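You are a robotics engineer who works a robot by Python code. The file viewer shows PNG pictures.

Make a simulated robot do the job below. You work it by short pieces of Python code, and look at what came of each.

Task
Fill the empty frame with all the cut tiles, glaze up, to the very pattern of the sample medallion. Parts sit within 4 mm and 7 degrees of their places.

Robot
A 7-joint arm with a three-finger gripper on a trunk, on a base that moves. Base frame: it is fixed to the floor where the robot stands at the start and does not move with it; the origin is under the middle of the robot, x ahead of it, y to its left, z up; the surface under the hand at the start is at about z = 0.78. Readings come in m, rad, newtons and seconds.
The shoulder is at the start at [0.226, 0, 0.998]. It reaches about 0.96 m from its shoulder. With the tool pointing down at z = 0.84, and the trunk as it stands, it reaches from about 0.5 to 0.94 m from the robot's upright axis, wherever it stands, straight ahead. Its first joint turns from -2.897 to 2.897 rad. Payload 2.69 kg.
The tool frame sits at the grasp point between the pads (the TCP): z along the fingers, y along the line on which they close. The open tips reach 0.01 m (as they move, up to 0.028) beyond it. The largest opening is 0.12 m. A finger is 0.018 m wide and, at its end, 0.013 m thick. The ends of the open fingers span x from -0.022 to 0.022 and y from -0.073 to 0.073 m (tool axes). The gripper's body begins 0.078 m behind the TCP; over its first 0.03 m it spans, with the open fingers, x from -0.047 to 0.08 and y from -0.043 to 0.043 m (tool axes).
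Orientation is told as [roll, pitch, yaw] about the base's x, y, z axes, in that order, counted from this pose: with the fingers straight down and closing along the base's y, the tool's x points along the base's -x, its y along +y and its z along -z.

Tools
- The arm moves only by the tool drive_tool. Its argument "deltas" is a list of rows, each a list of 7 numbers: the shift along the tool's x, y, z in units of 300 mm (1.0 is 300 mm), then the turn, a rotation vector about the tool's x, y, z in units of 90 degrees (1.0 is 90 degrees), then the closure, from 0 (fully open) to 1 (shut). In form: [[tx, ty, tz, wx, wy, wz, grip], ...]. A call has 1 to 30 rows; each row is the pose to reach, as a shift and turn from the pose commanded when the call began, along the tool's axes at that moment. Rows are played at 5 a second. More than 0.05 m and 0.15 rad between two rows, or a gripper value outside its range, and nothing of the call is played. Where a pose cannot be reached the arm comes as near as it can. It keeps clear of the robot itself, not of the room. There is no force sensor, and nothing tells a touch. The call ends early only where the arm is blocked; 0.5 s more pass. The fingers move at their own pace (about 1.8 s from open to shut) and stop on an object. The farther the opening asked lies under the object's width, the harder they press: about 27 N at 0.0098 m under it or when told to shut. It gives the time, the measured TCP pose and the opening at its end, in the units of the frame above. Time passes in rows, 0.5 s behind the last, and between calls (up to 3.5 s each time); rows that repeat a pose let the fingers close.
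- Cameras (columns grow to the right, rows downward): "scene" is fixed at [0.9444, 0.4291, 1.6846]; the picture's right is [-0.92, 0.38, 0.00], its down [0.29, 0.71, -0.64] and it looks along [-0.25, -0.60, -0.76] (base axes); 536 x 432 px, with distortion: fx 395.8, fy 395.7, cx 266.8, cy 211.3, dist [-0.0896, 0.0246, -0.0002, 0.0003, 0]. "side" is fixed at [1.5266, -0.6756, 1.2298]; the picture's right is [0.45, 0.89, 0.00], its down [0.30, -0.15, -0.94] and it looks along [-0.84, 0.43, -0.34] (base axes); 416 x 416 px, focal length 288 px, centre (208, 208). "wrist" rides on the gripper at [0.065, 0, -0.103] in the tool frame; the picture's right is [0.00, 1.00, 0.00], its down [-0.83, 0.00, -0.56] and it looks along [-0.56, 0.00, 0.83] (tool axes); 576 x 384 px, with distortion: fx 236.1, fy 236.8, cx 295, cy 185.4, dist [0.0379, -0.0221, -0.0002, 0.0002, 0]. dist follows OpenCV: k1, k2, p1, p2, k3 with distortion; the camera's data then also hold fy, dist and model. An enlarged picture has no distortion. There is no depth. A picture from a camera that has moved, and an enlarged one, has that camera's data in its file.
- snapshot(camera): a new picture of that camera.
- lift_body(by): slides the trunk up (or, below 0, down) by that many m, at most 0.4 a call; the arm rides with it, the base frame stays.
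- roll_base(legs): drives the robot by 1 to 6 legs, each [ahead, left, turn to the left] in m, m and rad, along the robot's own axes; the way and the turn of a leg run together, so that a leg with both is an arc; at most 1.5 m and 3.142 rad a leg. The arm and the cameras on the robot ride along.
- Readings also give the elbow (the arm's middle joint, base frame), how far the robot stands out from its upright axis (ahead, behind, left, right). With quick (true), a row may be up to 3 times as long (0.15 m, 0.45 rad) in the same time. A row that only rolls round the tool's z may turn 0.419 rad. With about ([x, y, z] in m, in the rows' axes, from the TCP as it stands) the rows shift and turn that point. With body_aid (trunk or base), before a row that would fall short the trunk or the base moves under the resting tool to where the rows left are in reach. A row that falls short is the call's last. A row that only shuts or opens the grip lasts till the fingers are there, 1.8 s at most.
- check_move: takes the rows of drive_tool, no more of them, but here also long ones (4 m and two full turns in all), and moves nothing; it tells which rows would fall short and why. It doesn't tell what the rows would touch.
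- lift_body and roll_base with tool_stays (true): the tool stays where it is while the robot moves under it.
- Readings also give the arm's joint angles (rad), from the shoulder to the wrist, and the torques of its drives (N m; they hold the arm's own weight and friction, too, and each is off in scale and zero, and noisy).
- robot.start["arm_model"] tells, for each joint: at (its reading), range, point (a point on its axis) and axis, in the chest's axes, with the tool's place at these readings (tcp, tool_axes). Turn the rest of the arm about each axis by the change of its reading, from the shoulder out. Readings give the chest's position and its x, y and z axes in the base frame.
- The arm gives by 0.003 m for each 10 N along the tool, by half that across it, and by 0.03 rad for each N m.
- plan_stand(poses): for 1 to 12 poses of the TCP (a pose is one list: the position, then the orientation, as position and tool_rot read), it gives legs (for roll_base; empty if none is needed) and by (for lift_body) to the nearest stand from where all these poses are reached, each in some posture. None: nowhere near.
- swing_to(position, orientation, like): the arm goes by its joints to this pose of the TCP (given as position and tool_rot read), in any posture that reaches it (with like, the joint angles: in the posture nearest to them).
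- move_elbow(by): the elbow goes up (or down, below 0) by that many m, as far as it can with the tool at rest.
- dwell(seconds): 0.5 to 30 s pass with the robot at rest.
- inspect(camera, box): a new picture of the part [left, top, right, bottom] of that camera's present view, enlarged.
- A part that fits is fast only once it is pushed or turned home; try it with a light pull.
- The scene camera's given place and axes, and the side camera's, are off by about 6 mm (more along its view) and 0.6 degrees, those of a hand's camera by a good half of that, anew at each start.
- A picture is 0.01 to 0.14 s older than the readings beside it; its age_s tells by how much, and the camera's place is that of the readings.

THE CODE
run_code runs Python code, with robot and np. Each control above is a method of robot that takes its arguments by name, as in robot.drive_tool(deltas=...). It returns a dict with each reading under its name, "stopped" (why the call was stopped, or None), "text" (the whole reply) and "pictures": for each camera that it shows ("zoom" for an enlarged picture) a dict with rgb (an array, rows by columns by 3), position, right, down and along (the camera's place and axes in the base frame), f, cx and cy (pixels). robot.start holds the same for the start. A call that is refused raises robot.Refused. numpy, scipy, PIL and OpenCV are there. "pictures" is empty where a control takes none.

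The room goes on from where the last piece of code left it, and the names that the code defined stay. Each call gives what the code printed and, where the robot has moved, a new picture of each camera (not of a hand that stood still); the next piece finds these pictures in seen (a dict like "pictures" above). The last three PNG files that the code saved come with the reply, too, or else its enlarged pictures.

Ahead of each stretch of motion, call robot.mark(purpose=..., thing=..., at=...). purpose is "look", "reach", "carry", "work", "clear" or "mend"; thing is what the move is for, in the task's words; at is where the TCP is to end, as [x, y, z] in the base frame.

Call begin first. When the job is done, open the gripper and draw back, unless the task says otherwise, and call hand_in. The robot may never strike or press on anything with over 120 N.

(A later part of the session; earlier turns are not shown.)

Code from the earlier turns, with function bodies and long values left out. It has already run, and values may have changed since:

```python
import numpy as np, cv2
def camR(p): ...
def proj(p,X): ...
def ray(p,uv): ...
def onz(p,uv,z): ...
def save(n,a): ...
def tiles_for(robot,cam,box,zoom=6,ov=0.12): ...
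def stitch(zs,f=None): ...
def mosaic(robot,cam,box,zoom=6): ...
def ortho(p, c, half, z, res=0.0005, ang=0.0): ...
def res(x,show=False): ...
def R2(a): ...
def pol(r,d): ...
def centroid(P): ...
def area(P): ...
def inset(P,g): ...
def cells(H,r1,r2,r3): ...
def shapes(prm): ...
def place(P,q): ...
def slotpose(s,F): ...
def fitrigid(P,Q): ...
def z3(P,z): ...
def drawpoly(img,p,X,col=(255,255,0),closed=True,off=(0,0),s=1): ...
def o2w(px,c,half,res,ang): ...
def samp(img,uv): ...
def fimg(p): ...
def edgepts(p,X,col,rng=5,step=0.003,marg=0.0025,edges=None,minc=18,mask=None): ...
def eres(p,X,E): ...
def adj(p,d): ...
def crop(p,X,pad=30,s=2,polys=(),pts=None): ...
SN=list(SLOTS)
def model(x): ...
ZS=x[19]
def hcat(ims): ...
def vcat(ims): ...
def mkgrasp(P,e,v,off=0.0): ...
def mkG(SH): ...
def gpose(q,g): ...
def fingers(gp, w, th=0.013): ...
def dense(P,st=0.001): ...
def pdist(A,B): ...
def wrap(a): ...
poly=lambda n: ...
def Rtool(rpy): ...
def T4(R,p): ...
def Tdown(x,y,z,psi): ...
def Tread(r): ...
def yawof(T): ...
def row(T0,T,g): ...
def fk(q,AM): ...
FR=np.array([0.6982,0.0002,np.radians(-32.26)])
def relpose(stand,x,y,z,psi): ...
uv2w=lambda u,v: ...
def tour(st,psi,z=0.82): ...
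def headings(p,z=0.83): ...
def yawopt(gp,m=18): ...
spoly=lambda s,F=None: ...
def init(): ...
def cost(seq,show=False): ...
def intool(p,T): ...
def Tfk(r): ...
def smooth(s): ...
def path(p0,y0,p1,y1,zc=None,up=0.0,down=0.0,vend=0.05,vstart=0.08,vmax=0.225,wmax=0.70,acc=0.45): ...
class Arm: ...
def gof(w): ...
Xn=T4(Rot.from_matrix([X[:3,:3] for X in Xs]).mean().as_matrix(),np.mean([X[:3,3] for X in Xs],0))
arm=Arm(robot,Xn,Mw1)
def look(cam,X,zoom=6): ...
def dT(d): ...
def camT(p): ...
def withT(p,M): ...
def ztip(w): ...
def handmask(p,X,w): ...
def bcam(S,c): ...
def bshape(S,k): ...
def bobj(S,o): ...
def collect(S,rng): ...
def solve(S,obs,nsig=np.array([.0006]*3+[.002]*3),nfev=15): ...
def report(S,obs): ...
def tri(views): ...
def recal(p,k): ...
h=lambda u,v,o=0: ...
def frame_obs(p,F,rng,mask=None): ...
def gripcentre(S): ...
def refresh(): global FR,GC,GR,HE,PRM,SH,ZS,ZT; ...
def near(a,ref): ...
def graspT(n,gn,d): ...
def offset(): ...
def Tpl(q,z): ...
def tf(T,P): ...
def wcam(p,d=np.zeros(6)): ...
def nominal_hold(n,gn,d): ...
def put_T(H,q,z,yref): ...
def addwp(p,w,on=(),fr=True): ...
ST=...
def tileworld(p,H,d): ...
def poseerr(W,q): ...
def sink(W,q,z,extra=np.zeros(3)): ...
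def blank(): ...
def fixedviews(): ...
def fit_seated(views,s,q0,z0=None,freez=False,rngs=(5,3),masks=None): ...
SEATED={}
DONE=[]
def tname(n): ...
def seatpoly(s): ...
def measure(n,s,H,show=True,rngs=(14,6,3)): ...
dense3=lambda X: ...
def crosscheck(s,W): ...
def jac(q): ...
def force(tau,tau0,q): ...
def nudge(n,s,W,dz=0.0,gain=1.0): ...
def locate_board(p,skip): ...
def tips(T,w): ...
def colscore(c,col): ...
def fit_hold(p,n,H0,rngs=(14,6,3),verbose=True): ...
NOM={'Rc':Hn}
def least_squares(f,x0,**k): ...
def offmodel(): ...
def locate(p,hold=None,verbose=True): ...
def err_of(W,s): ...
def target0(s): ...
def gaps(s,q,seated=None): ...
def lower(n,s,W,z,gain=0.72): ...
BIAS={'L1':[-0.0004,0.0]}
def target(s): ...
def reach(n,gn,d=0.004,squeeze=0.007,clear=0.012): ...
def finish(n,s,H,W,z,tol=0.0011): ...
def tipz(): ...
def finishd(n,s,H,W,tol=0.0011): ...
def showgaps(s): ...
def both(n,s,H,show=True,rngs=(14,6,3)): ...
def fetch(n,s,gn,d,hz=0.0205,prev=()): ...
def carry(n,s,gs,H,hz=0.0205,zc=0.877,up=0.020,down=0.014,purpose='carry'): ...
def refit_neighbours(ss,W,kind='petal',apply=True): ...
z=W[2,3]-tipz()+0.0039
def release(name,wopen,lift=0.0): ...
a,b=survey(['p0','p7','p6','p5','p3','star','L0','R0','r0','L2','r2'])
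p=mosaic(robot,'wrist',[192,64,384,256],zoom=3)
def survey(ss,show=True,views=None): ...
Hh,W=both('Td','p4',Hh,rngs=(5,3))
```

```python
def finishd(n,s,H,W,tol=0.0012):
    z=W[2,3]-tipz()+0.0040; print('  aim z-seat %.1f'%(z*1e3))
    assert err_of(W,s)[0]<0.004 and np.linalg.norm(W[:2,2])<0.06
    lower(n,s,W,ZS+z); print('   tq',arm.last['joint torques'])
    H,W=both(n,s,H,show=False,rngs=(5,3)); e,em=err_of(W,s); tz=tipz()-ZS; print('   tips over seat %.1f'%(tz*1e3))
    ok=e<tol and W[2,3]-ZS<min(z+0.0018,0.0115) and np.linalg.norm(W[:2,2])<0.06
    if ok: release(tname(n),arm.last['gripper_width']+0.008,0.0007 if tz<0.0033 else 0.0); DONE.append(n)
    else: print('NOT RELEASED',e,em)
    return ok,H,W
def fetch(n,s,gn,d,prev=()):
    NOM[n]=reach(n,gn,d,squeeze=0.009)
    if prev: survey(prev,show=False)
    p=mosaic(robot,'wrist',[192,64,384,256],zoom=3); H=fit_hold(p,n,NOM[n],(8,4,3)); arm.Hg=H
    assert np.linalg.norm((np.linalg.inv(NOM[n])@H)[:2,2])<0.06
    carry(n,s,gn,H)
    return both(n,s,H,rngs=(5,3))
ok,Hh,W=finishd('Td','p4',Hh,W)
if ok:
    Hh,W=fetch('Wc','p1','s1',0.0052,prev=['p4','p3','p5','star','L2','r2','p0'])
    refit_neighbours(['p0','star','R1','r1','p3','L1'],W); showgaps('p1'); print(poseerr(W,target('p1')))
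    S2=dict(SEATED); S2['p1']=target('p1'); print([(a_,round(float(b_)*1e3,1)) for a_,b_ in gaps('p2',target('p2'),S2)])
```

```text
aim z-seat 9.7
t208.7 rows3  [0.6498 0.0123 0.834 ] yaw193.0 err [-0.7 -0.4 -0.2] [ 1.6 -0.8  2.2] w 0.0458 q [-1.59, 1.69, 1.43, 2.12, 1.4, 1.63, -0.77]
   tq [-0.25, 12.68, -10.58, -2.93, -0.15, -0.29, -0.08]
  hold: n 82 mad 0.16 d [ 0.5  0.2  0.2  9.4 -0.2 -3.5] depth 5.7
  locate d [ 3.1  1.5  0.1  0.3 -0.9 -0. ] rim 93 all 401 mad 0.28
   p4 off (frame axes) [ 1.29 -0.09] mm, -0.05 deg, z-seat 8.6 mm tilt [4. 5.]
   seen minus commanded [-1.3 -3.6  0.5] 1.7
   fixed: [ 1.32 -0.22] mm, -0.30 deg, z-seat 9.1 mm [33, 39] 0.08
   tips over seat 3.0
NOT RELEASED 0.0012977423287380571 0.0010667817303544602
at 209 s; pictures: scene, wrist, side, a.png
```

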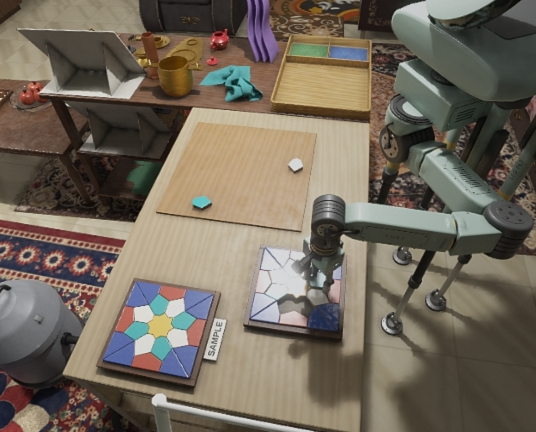

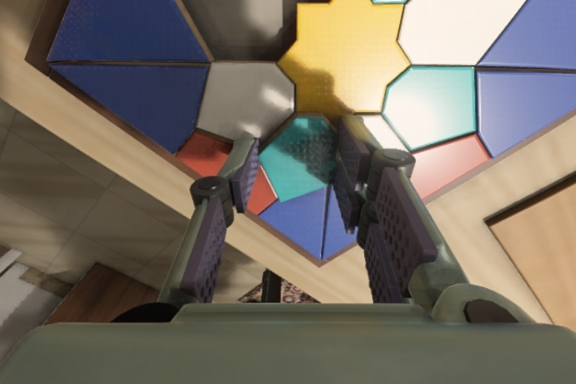

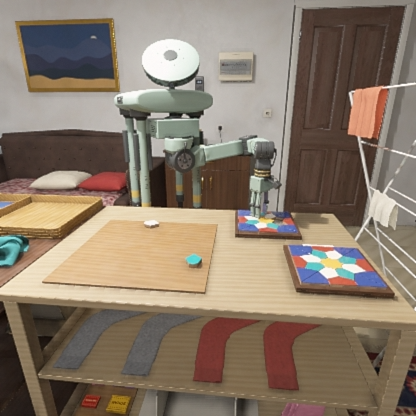

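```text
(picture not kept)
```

```python
release('teal tile',0.0458+0.008,0.0005); DONE.append('Td')
Hh,W=fetch('Wc','p1','s1',0.0052,prev=['p4','p3','p5','star','L2','r2','p0','p7','p6'])
refit_neighbours(['p0','star','R1','r1','p3','L1'],W); showgaps('p1'); print(poseerr(W,target('p1')))
S2=dict(SEATED); S2['p1']=target('p1'); print([(a_,round(float(b_)*1e3,1)) for a_,b_ in gaps('p2',target('p2'),S2)])
```

```text
t210.4 rows5  [0.6491 0.0132 0.8609] yaw193.0 err [-1.5  0.5 -1.3] [ 0.9 -0.7  1.3] w 0.0536 q [-1.59, 1.72, 1.37, 2.1, 1.34, 1.66, -0.77]
t214.5 rows17  [ 0.512  -0.4032  0.8241] yaw212.9 err [-0.5  0.7 -0.5] [-0.2  0.2  4.7] w 0.0456 q [-0.48, 1.85, 1.46, 2.45, 1.31, 1.43, -2.54]
  width expected 0.0455
p4 [1.7 1.1] 0.3deg z0.2 t7 m0.11 | p3 [1.1 1. ] 0.3deg z0.2 t11 m0.21 | p5 [0.5 0.3] -0.3deg z0.2 t10 m0.21 | star [0.8 0.8] 0.1deg z0.1 t5 m0.25 | L2 [-0.3  0.9] 0.5deg z0.4 t2 m0.19 | r2 [-0.5 -0.2] -0.0deg z-0.1 t22 m0.12 | p0 [-0.2  0.3] -0.3deg z0.1 t9 m0.22 | p7 [-0.2  0.3] 0.3deg z0.0 t14 m0.24 | p6 [0. 1.] -0.1deg z0.2 t7 m0.11
  hold: n 70 mad 0.18 d [-0.4  0.2  0.3  0.6  0.8 -2.5] depth 5.5
t219.3 rows22  [0.7412 0.035  0.8478] yaw193.1 err [-1.8  1.1  1.7] [ 3.7  0.3 -3. ] w 0.0456 q [-1.36, 1.68, 1.44, 1.78, 1.44, 1.67, -0.66]
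   tq [0.09, 15.98, -11.48, -1.88, -0.07, -0.27, -0.19]
  hold: n 76 mad 0.16 d [-0.7  0.1 -0.3  4.  14.3  0.6] depth 4.8
  locate d [ 3.5 -0.3  1.2 -0.7 -0.5 -0.7] rim 118 all 488 mad 0.29
   p1 off (frame axes) [-0.59  0.29] mm, -0.13 deg, z-seat 19.7 mm tilt [16. -5.]
   seen minus commanded [-1.5 -2.4  0.6] -2.7
   fixed: [-0.35  0.21] mm, 0.71 deg, z-seat 20.4 mm [43, 47] 0.16
   p0 n22 moved [-0.19 -0.01] 0.33;   star n29 moved [ 0.03 -0.05] 0.09;   R1 n50 moved [-0.04 -0.04] -0.16;   r1 n47 moved [0.04 0.08] 0.08;   p3 n36 moved [-0.32 -0.07] -0.13;   L1 n52 moved [0.45 0.01] 0.02;
p1 [('star', 0.8), ('star', 0.8), ('p0', 0.8), ('p0', 0.9), ('R1', 0.4), ('R1', 0.7), ('r1', 1.1), ('r1', 0.6), ('star', 0.5), ('star', 0.5)]
off (frame axes) [-0.43  0.28] mm, -0.08 deg, z-seat 20.0 mm
[('star', 0.7), ('star', 0.8), ('p1', 0.4), ('p1', 0.6), ('r1', 0.7), ('r1', 0.4), ('L1', 1.0), ('L1', 1.1), ('p3', 0.4), ('p3', 0.7), ('star', 0.7), ('star', 0.8)]
at 219 s; pictures: scene, wrist, side, a.png
```

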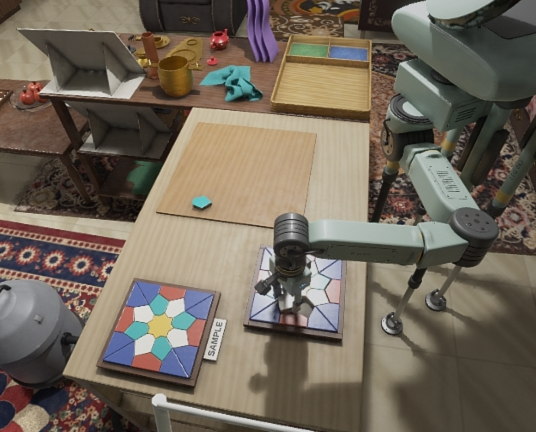

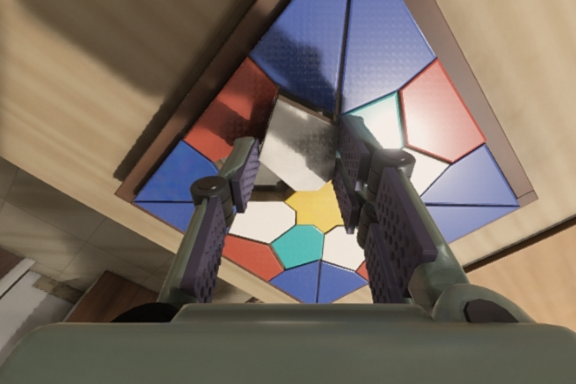

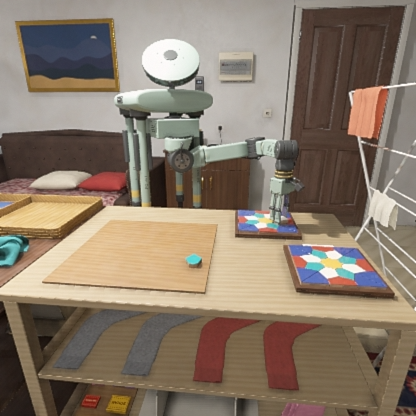

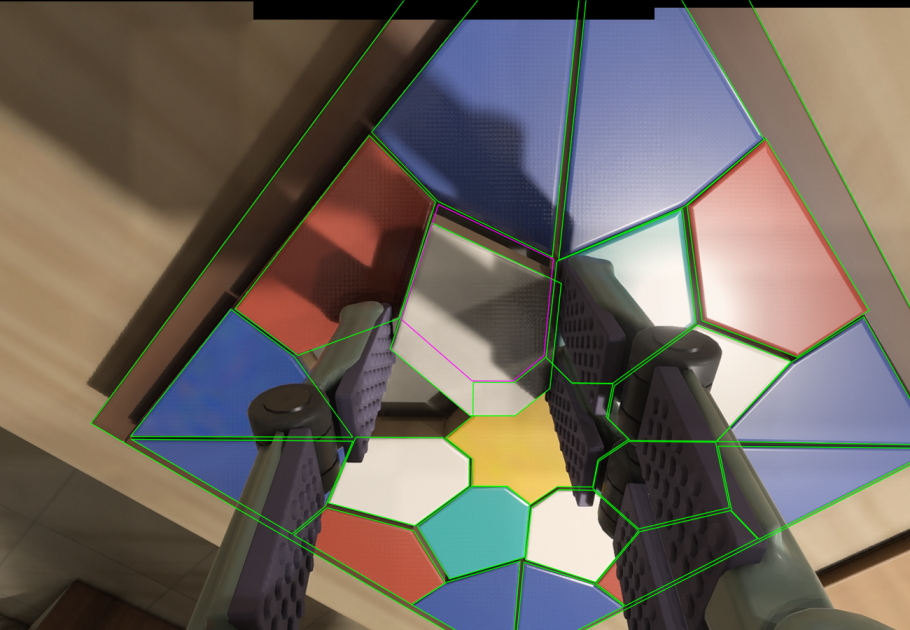

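```python
BIAS['p1']=[0.0002,-0.0001]
ok,Hh,W=finishd('Wc','p1',Hh,W,tol=0.0015)
if ok:
    Hh,W=fetch('Ta','p2','s2',0.0050,prev=['p1','p0','p3','p4','star','R1','r1','L1'])
    refit_neighbours(['p1','star','r1','p3','L1'],W); showgaps('p2'); print(poseerr(W,target('p2')))
```

```text
aim z-seat 9.1
t220.2 rows3  [0.743  0.0327 0.8339] yaw193.2 err [-0.3 -0.7 -0.8] [ 1.8  0.1 -3.3] w 0.0456 q [-1.36, 1.67, 1.46, 1.79, 1.45, 1.66, -0.67]
   tq [-0.21, 15.8, -11.61, -1.93, -0.07, -0.31, -0.2]
  hold: n 74 mad 0.15 d [-0.6  0.1 -0.2  2.  10.1 -0.5] depth 5.0
  locate d [ 2.6  1.7 -0.1 -1.4 -2.4 -0.9] rim 110 all 462 mad 0.34
   p1 off (frame axes) [ 0.45 -0.53] mm, -0.14 deg, z-seat 8.3 mm tilt [12. -4.]
   seen minus commanded [-1.3 -3.3  0.3] -3.9
   fixed: [ 0.76 -0.99] mm, 0.27 deg, z-seat 8.7 mm [41, 51] 0.15
   tips over seat 3.2
t222.0 rows5  [0.7418 0.0323 0.864 ] yaw193.2 err [-1.5 -1.1  1.3] [3.4 0.9 0.3] w 0.0536 q [-1.36, 1.71, 1.42, 1.78, 1.41, 1.69, -0.67]
t225.9 rows16  [ 0.8451 -0.3704  0.8246] yaw175.0 err [-0.9  0.1 -0.2] [-2.6  3.7  0.9] w 0.0456 q [-0.42, 1.7, 1.55, 1.46, 1.44, 1.6, -0.96]
  width expected 0.0455
p1 [-0.  -0.2] 0.1deg z0.0 t21 m0.26 | p0 [-0.1  0.2] 0.0deg z-0.0 t9 m0.09 | p3 [1.1 0.9] 0.3deg z0.2 t11 m0.24 | p4 [1.8 1.1] 0.1deg z0.3 t4 m0.17 | star [0.7 0.6] 0.2deg z0.2 t8 m0.26 | R1 [-0.3  0.7] -0.1deg z-0.2 t4 m0.12 | r1 [0.1 0.2] 0.9deg z-0.3 t3 m0.07 | L1 [-0.1  0.4] 0.5deg z-0.3 t1 m0.12
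  hold: n 85 mad 0.11 d [ 0.7  0.5 -2.   1.7 -0.5  4.9] depth 3.0
t230.4 rows20  [0.7132 0.0521 0.848 ] yaw103.0 err [-0.2  0.3 -0.3] [ 1.4  1.8 -1.7] w 0.0456 q [-1.46, 1.69, 1.44, 1.85, 1.42, 1.66, 0.94]
   tq [0.07, 14.81, -11.26, -2.48, -0.15, -0.14, -0.16]
  hold: n 94 mad 0.22 d [ 0.6  0.2 -1.8  0.6  7.8  8. ] depth 3.2
  locate d [ 3.3 -0.9 -0.4 -2.6 -0.3 -1.2] rim 101 all 473 mad 0.35
   p2 off (frame axes) [-0.54 -0.16] mm, 0.08 deg, z-seat 19.4 mm tilt [6. 2.]
   seen minus commanded [-3.3 -1.1 -0.3] -0.9
   fixed: [-0.66 -0.1 ] mm, -0.08 deg, z-seat 20.1 mm [46, 51] 0.26
   p1 n50 moved [0.04 0.17] -0.21;   star n62 moved [-0.04  0.15] -0.01;   r1 n29 moved [-0.07  0.02] -0.08;   p3 n9 moved [-0.16 -0.03] -0.05;   L1 n64 moved [ 0.37 -0.05] -0.01;
p2 [('star', 1.0), ('star', 1.1), ('p1', 0.5), ('p1', 0.8), ('r1', 0.6), ('r1', 0.4), ('L1', 0.9), ('L1', 0.9), ('p3', 0.3), ('p3', 0.4), ('star', 0.9), ('star', 1.0)]
off (frame axes) [-0.59 -0.06] mm, 0.19 deg, z-seat 19.7 mm
at 230 s; pictures: scene, wrist, side, a.png
```

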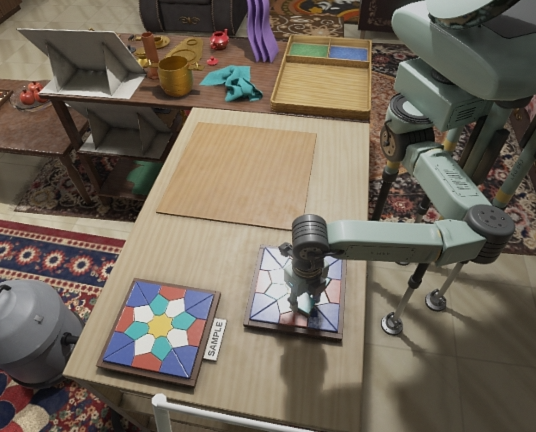

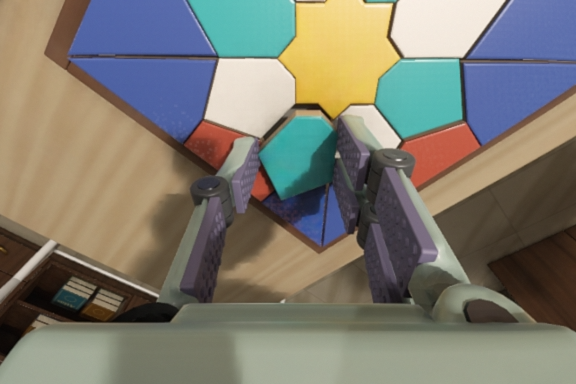

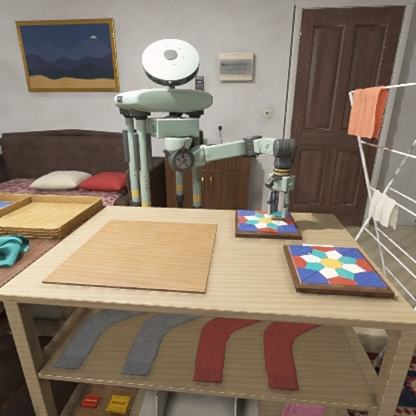

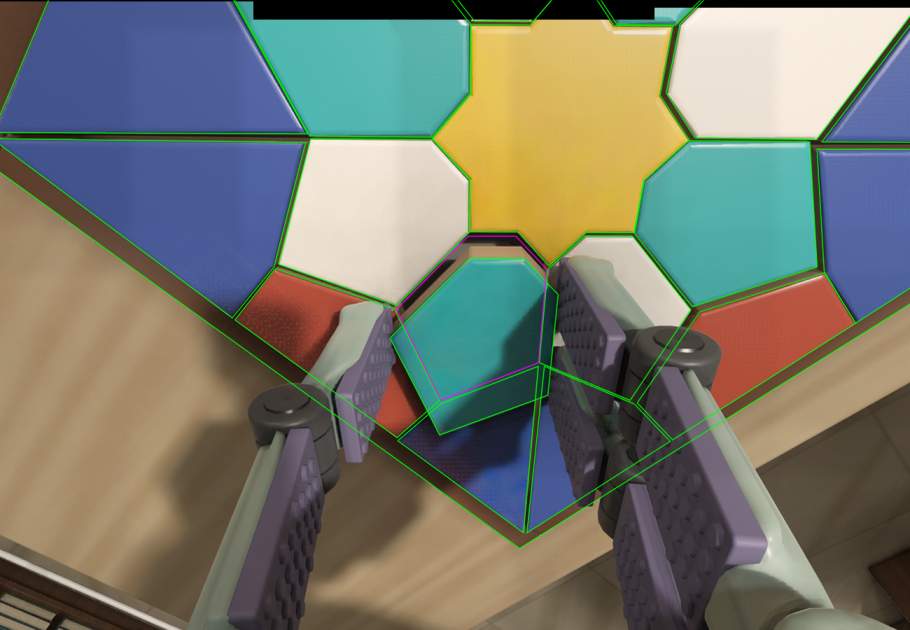

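```python
BIAS['p2']=[-0.0003,0.0]
ok,Hh,W=finishd('Ta','p2',Hh,W,tol=0.0015)
if ok:
    p=mosaic(robot,'wrist',[0,0,576,320],zoom=3); d,ob=locate(p); pc=wcam(p,d)
    sd=recal(mosaic(robot,'side',[232,190,304,245]),'sd')
    Wf,nn,m=fit_seated([pc,sd],'p2',target('p2'),freez=True,rngs=(8,4,3),masks=[handmask(p,Xn@HE,0.0536),None]); print(poseerr(Wf,slotpose('p2',FR)),Wf[:2,2].round(3),nn,m)
    save('a.png',hcat([cv2.resize(p['rgb'][:750,450:1350],None,fx=0.8,fy=0.8,interpolation=cv2.INTER_AREA),cv2.resize(sd['rgb'],None,fx=1.8,fy=1.8,interpolation=cv2.INTER_CUBIC)]))
```

```text
aim z-seat 7.4
t231.2 rows3  [0.714  0.0519 0.8358] yaw102.8 err [0.3 0.2 0.3] [2.6 4.8 1.3] w 0.0456 q [-1.46, 1.67, 1.46, 1.86, 1.44, 1.65, 0.94]
   tq [0.31, 15.09, -11.18, -1.9, -0.05, -0.3, -0.16]
  hold: n 96 mad 0.16 d [ 0.7  0.4 -2.  -1.6 -0.1  5.8] depth 2.9
  locate d [ 3.  -0.8 -0.1 -0.1 -2.1 -1.2] rim 94 all 435 mad 0.29
   p2 off (frame axes) [0.71 0.57] mm, 0.02 deg, z-seat 6.7 mm tilt [ 1. -2.]
   seen minus commanded [-2.2 -1.2 -0. ] 1.1
   fixed: [ 0.89 -0.13] mm, 0.06 deg, z-seat 7.7 mm [50, 48] 0.13
   tips over seat 3.7
t232.9 rows5  [0.7119 0.051  0.863 ] yaw102.8 err [-1.8 -0.7 -0.5] [3.2 3.4 2. ] w 0.0534 q [-1.46, 1.71, 1.42, 1.84, 1.4, 1.68, 0.94]
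  locate d [ 2.2  0.4 -0.8  0.4 -1.3  0.2] rim 110 all 565 mad 0.32
off (frame axes) [0.86 0.59] mm, 0.41 deg, z-seat -0.0 mm [-0.016  0.01 ] [96, 81] 0.1887242194197241
at 233 s; pictures: scene, wrist, side, a.png
```

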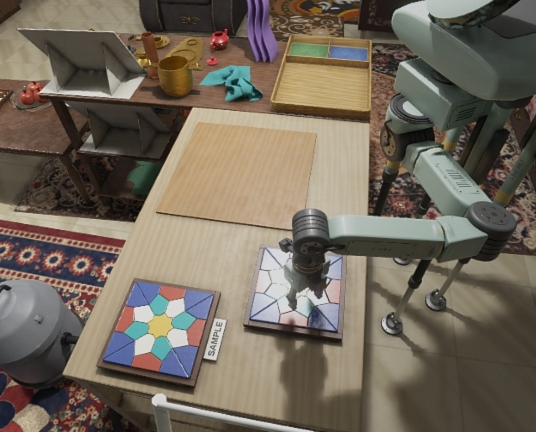

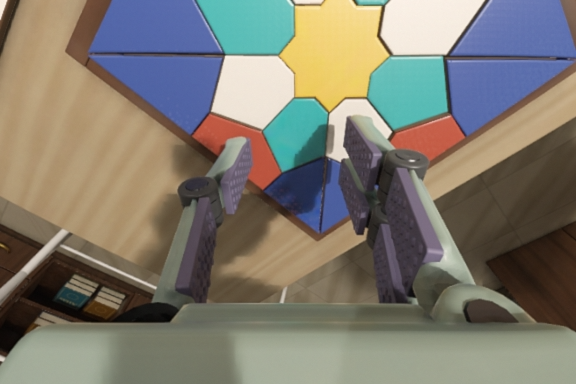

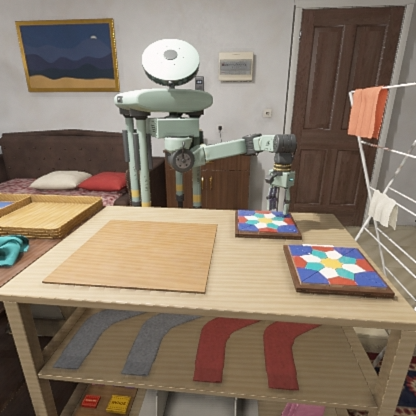

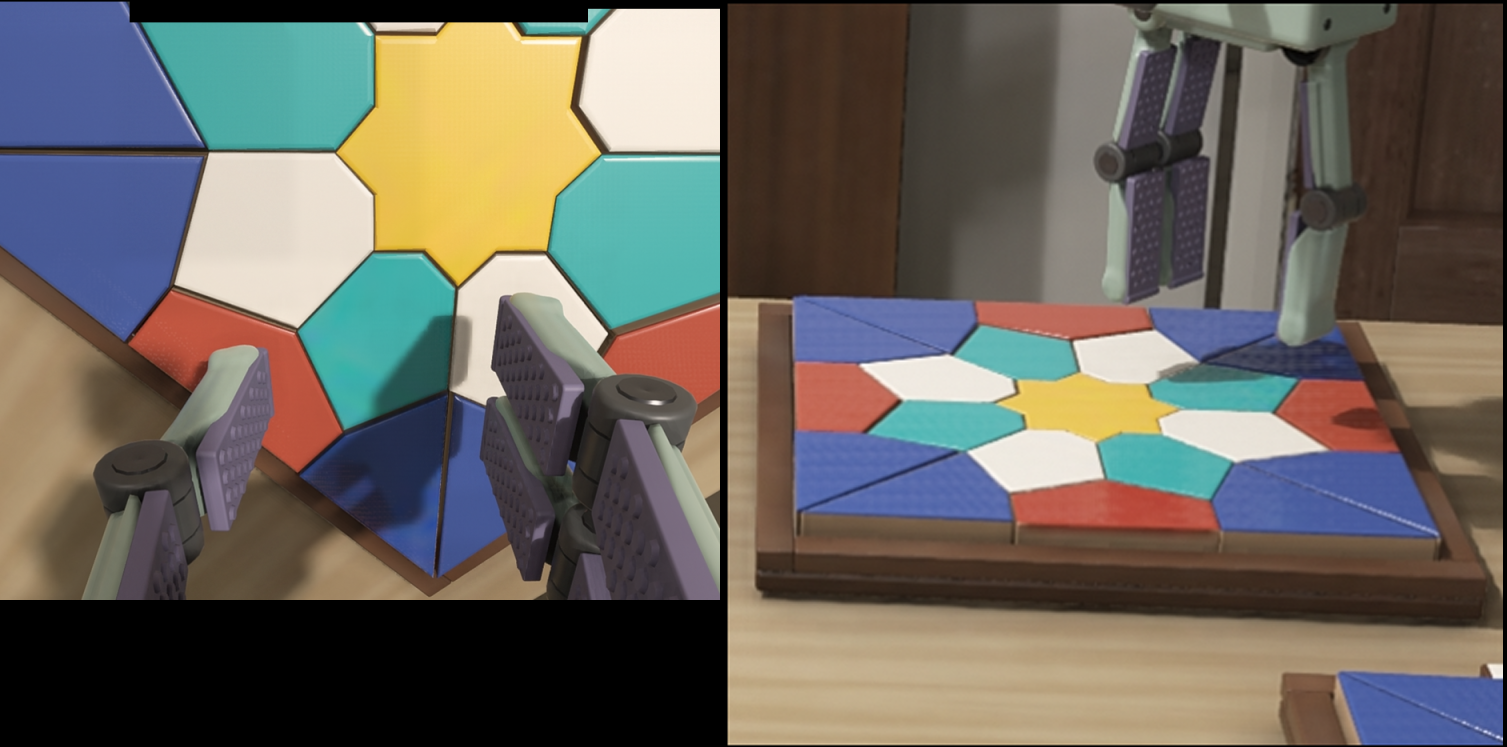

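```python
tgt=np.array([0.70,-0.25,0.97]); P,Y=path(arm.Tc[:3,3],arm.yaw,tgt,arm.yaw,up=0.02)
Ts=[Tdown(*p_,y) for p_,y in zip(P,Y)]; gs=list(arm.g*(1-smooth(np.arange(1,len(P)+1)/(0.7*len(P)))))
print(arm.play(Ts,gs,dry=True))
robot.mark(purpose='clear',thing='frame',at=tgt.tolist()); arm.play(Ts,gs)
SEATED['p2']=np.r_[Wf[:2,3],np.arctan2(Wf[1,0],Wf[0,0])]
a,b=survey(SN,show=False)
err=[(np.linalg.norm(SEATED[s][:2]-slotpose(s,FR)[:2])*1e3,abs(np.degrees(wrap(SEATED[s][2]-slotpose(s,FR)[2])))) for s in SN]; print('worst mm, deg',np.max(err,0).round(2))
Eo,Ei=frame_obs(a,ST['F'],4); print('frame edge residual px',np.median(np.abs(eres(a,bobj(ST,'Fo'),Eo))).round(2),len(Eo))
sm=recal(mosaic(robot,'scene',[90,270,230,390]),'sc')
save('a.png',hcat([ortho(a,FR,0.125,ZS,0.0004,FR[2]),ortho(sm,ST['smp'],0.125,ZS,0.0004,ST['smp'][2])]))
save('b.png',recal(mosaic(robot,'side',[225,200,400,305],zoom=5),'sd')['rgb'])
```

```text
every row is in reach
t235.7 rows11  [ 0.7    -0.2518  0.9705] yaw102.8 err [-0.  -1.8  0.5] [7.6 3.4 4.5] w 0.1196 q [-0.94, 1.99, 1.27, 1.96, 1.07, 1.68, 0.23]
star [0.7 0.6] 0.3deg z0.2 t10 m0.24 | p0 [-0.1  0.1] -0.0deg z-0.0 t4 m0.17 | p1 [ 0.  -0.2] 0.2deg z0.1 t12 m0.25 | p2 [0.8 0.4] 0.5deg z0.2 t15 m0.16 | p3 [0.8 0.8] 0.5deg z0.3 t24 m0.32 | p4 [1.7 1. ] 0.2deg z0.3 t3 m0.17 | p5 [ 0.1 -0. ] -0.2deg z0.1 t17 m0.24 | p6 [-0.1  0.9] 0.0deg z0.2 t4 m0.11 | p7 [-0.2  0.4] 0.0deg z0.1 t21 m0.27 | r0 [0.6 0.2] 0.6deg z-0.1 t32 m0.14 | L0 [-0.4 -0.5] 0.5deg z-0.5 t5 m0.08 | R0 [-1.3  0.6] -0.4deg z-0.5 t7 m0.11 | r1 [0.  0.2] 0.9deg z-0.1 t12 m0.23 | L1 [-0.1  0.2] 0.5deg z-0.3 t11 m0.15 | R1 [-0.3  0.7] -0.1deg z-0.3 t7 m0.12 | r2 [-0.6 -0.2] -0.0deg z0.0 t20 m0.12 | L2 [-0.3  1.1] 0.7deg z0.7 t6 m0.15 | R2 [-0.5 -0.3] 0.1deg z0.2 t9 m0.08 | r3 [-0.4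  0.3] -0.1deg z0.1 t20 m0.17 | L3 [-0.8 -0.5] -0.0deg z0.5 t7 m0.10 | R3 [-0.1  0.2] 0.3deg z0.2 t2 m0.13
worst mm, deg [1.97 0.94]
frame edge residual px 0.25 116
at 236 s; pictures: scene, wrist, side, a.png, b.png
```

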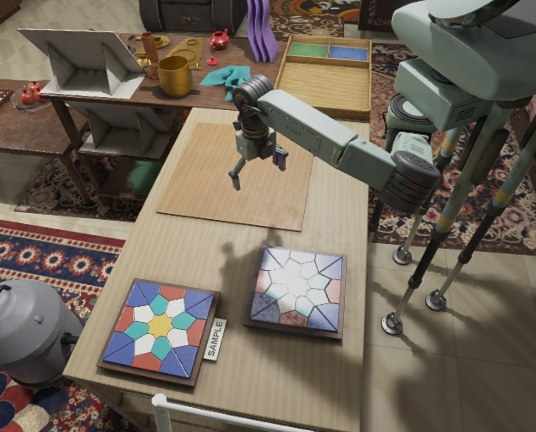

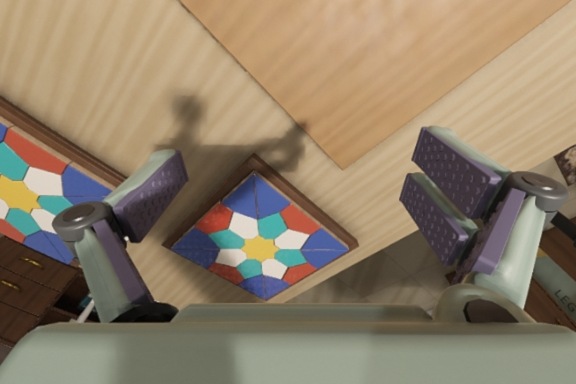

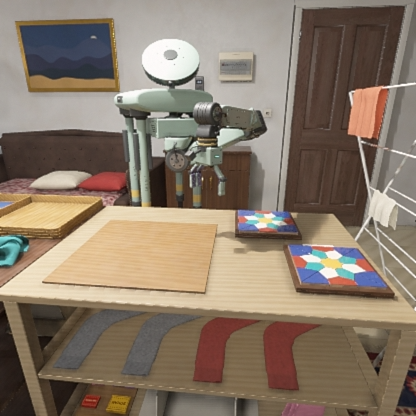

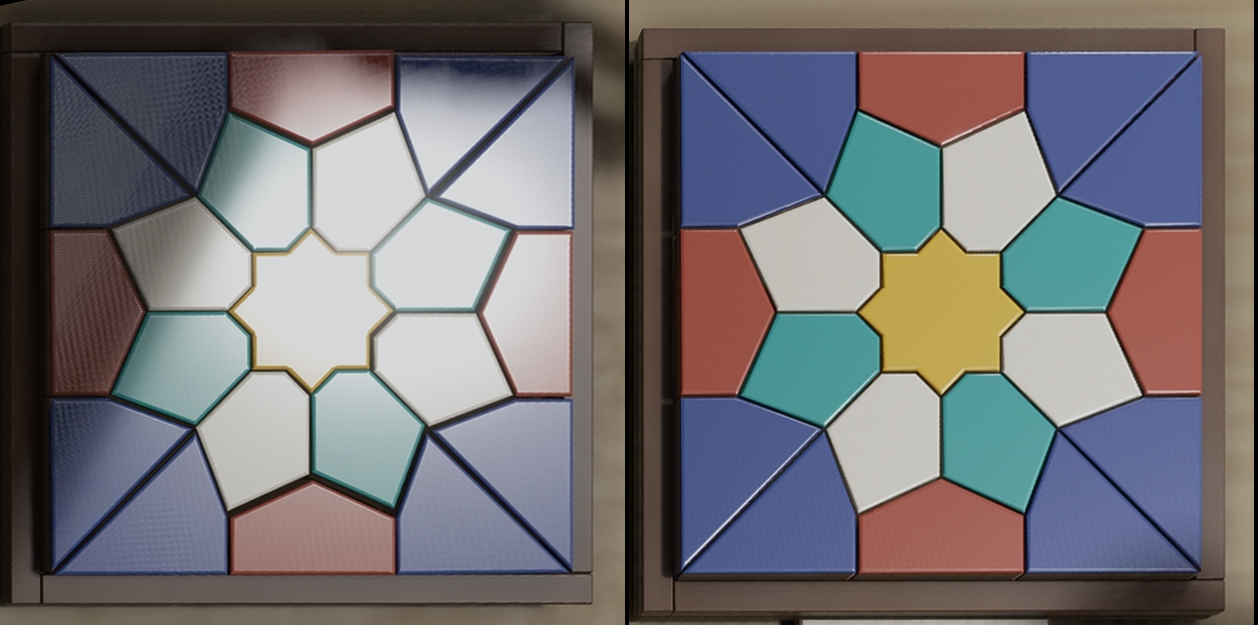

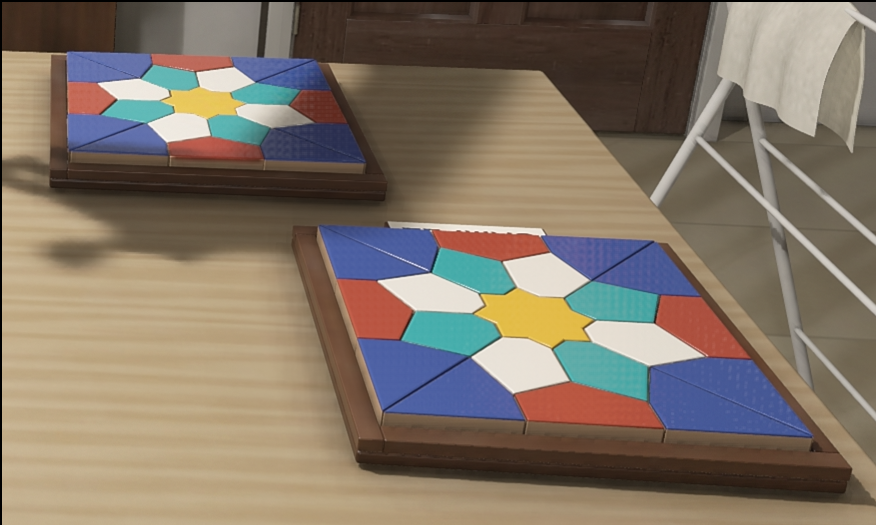

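Request:
hand_in()

```text
Handed in.
```

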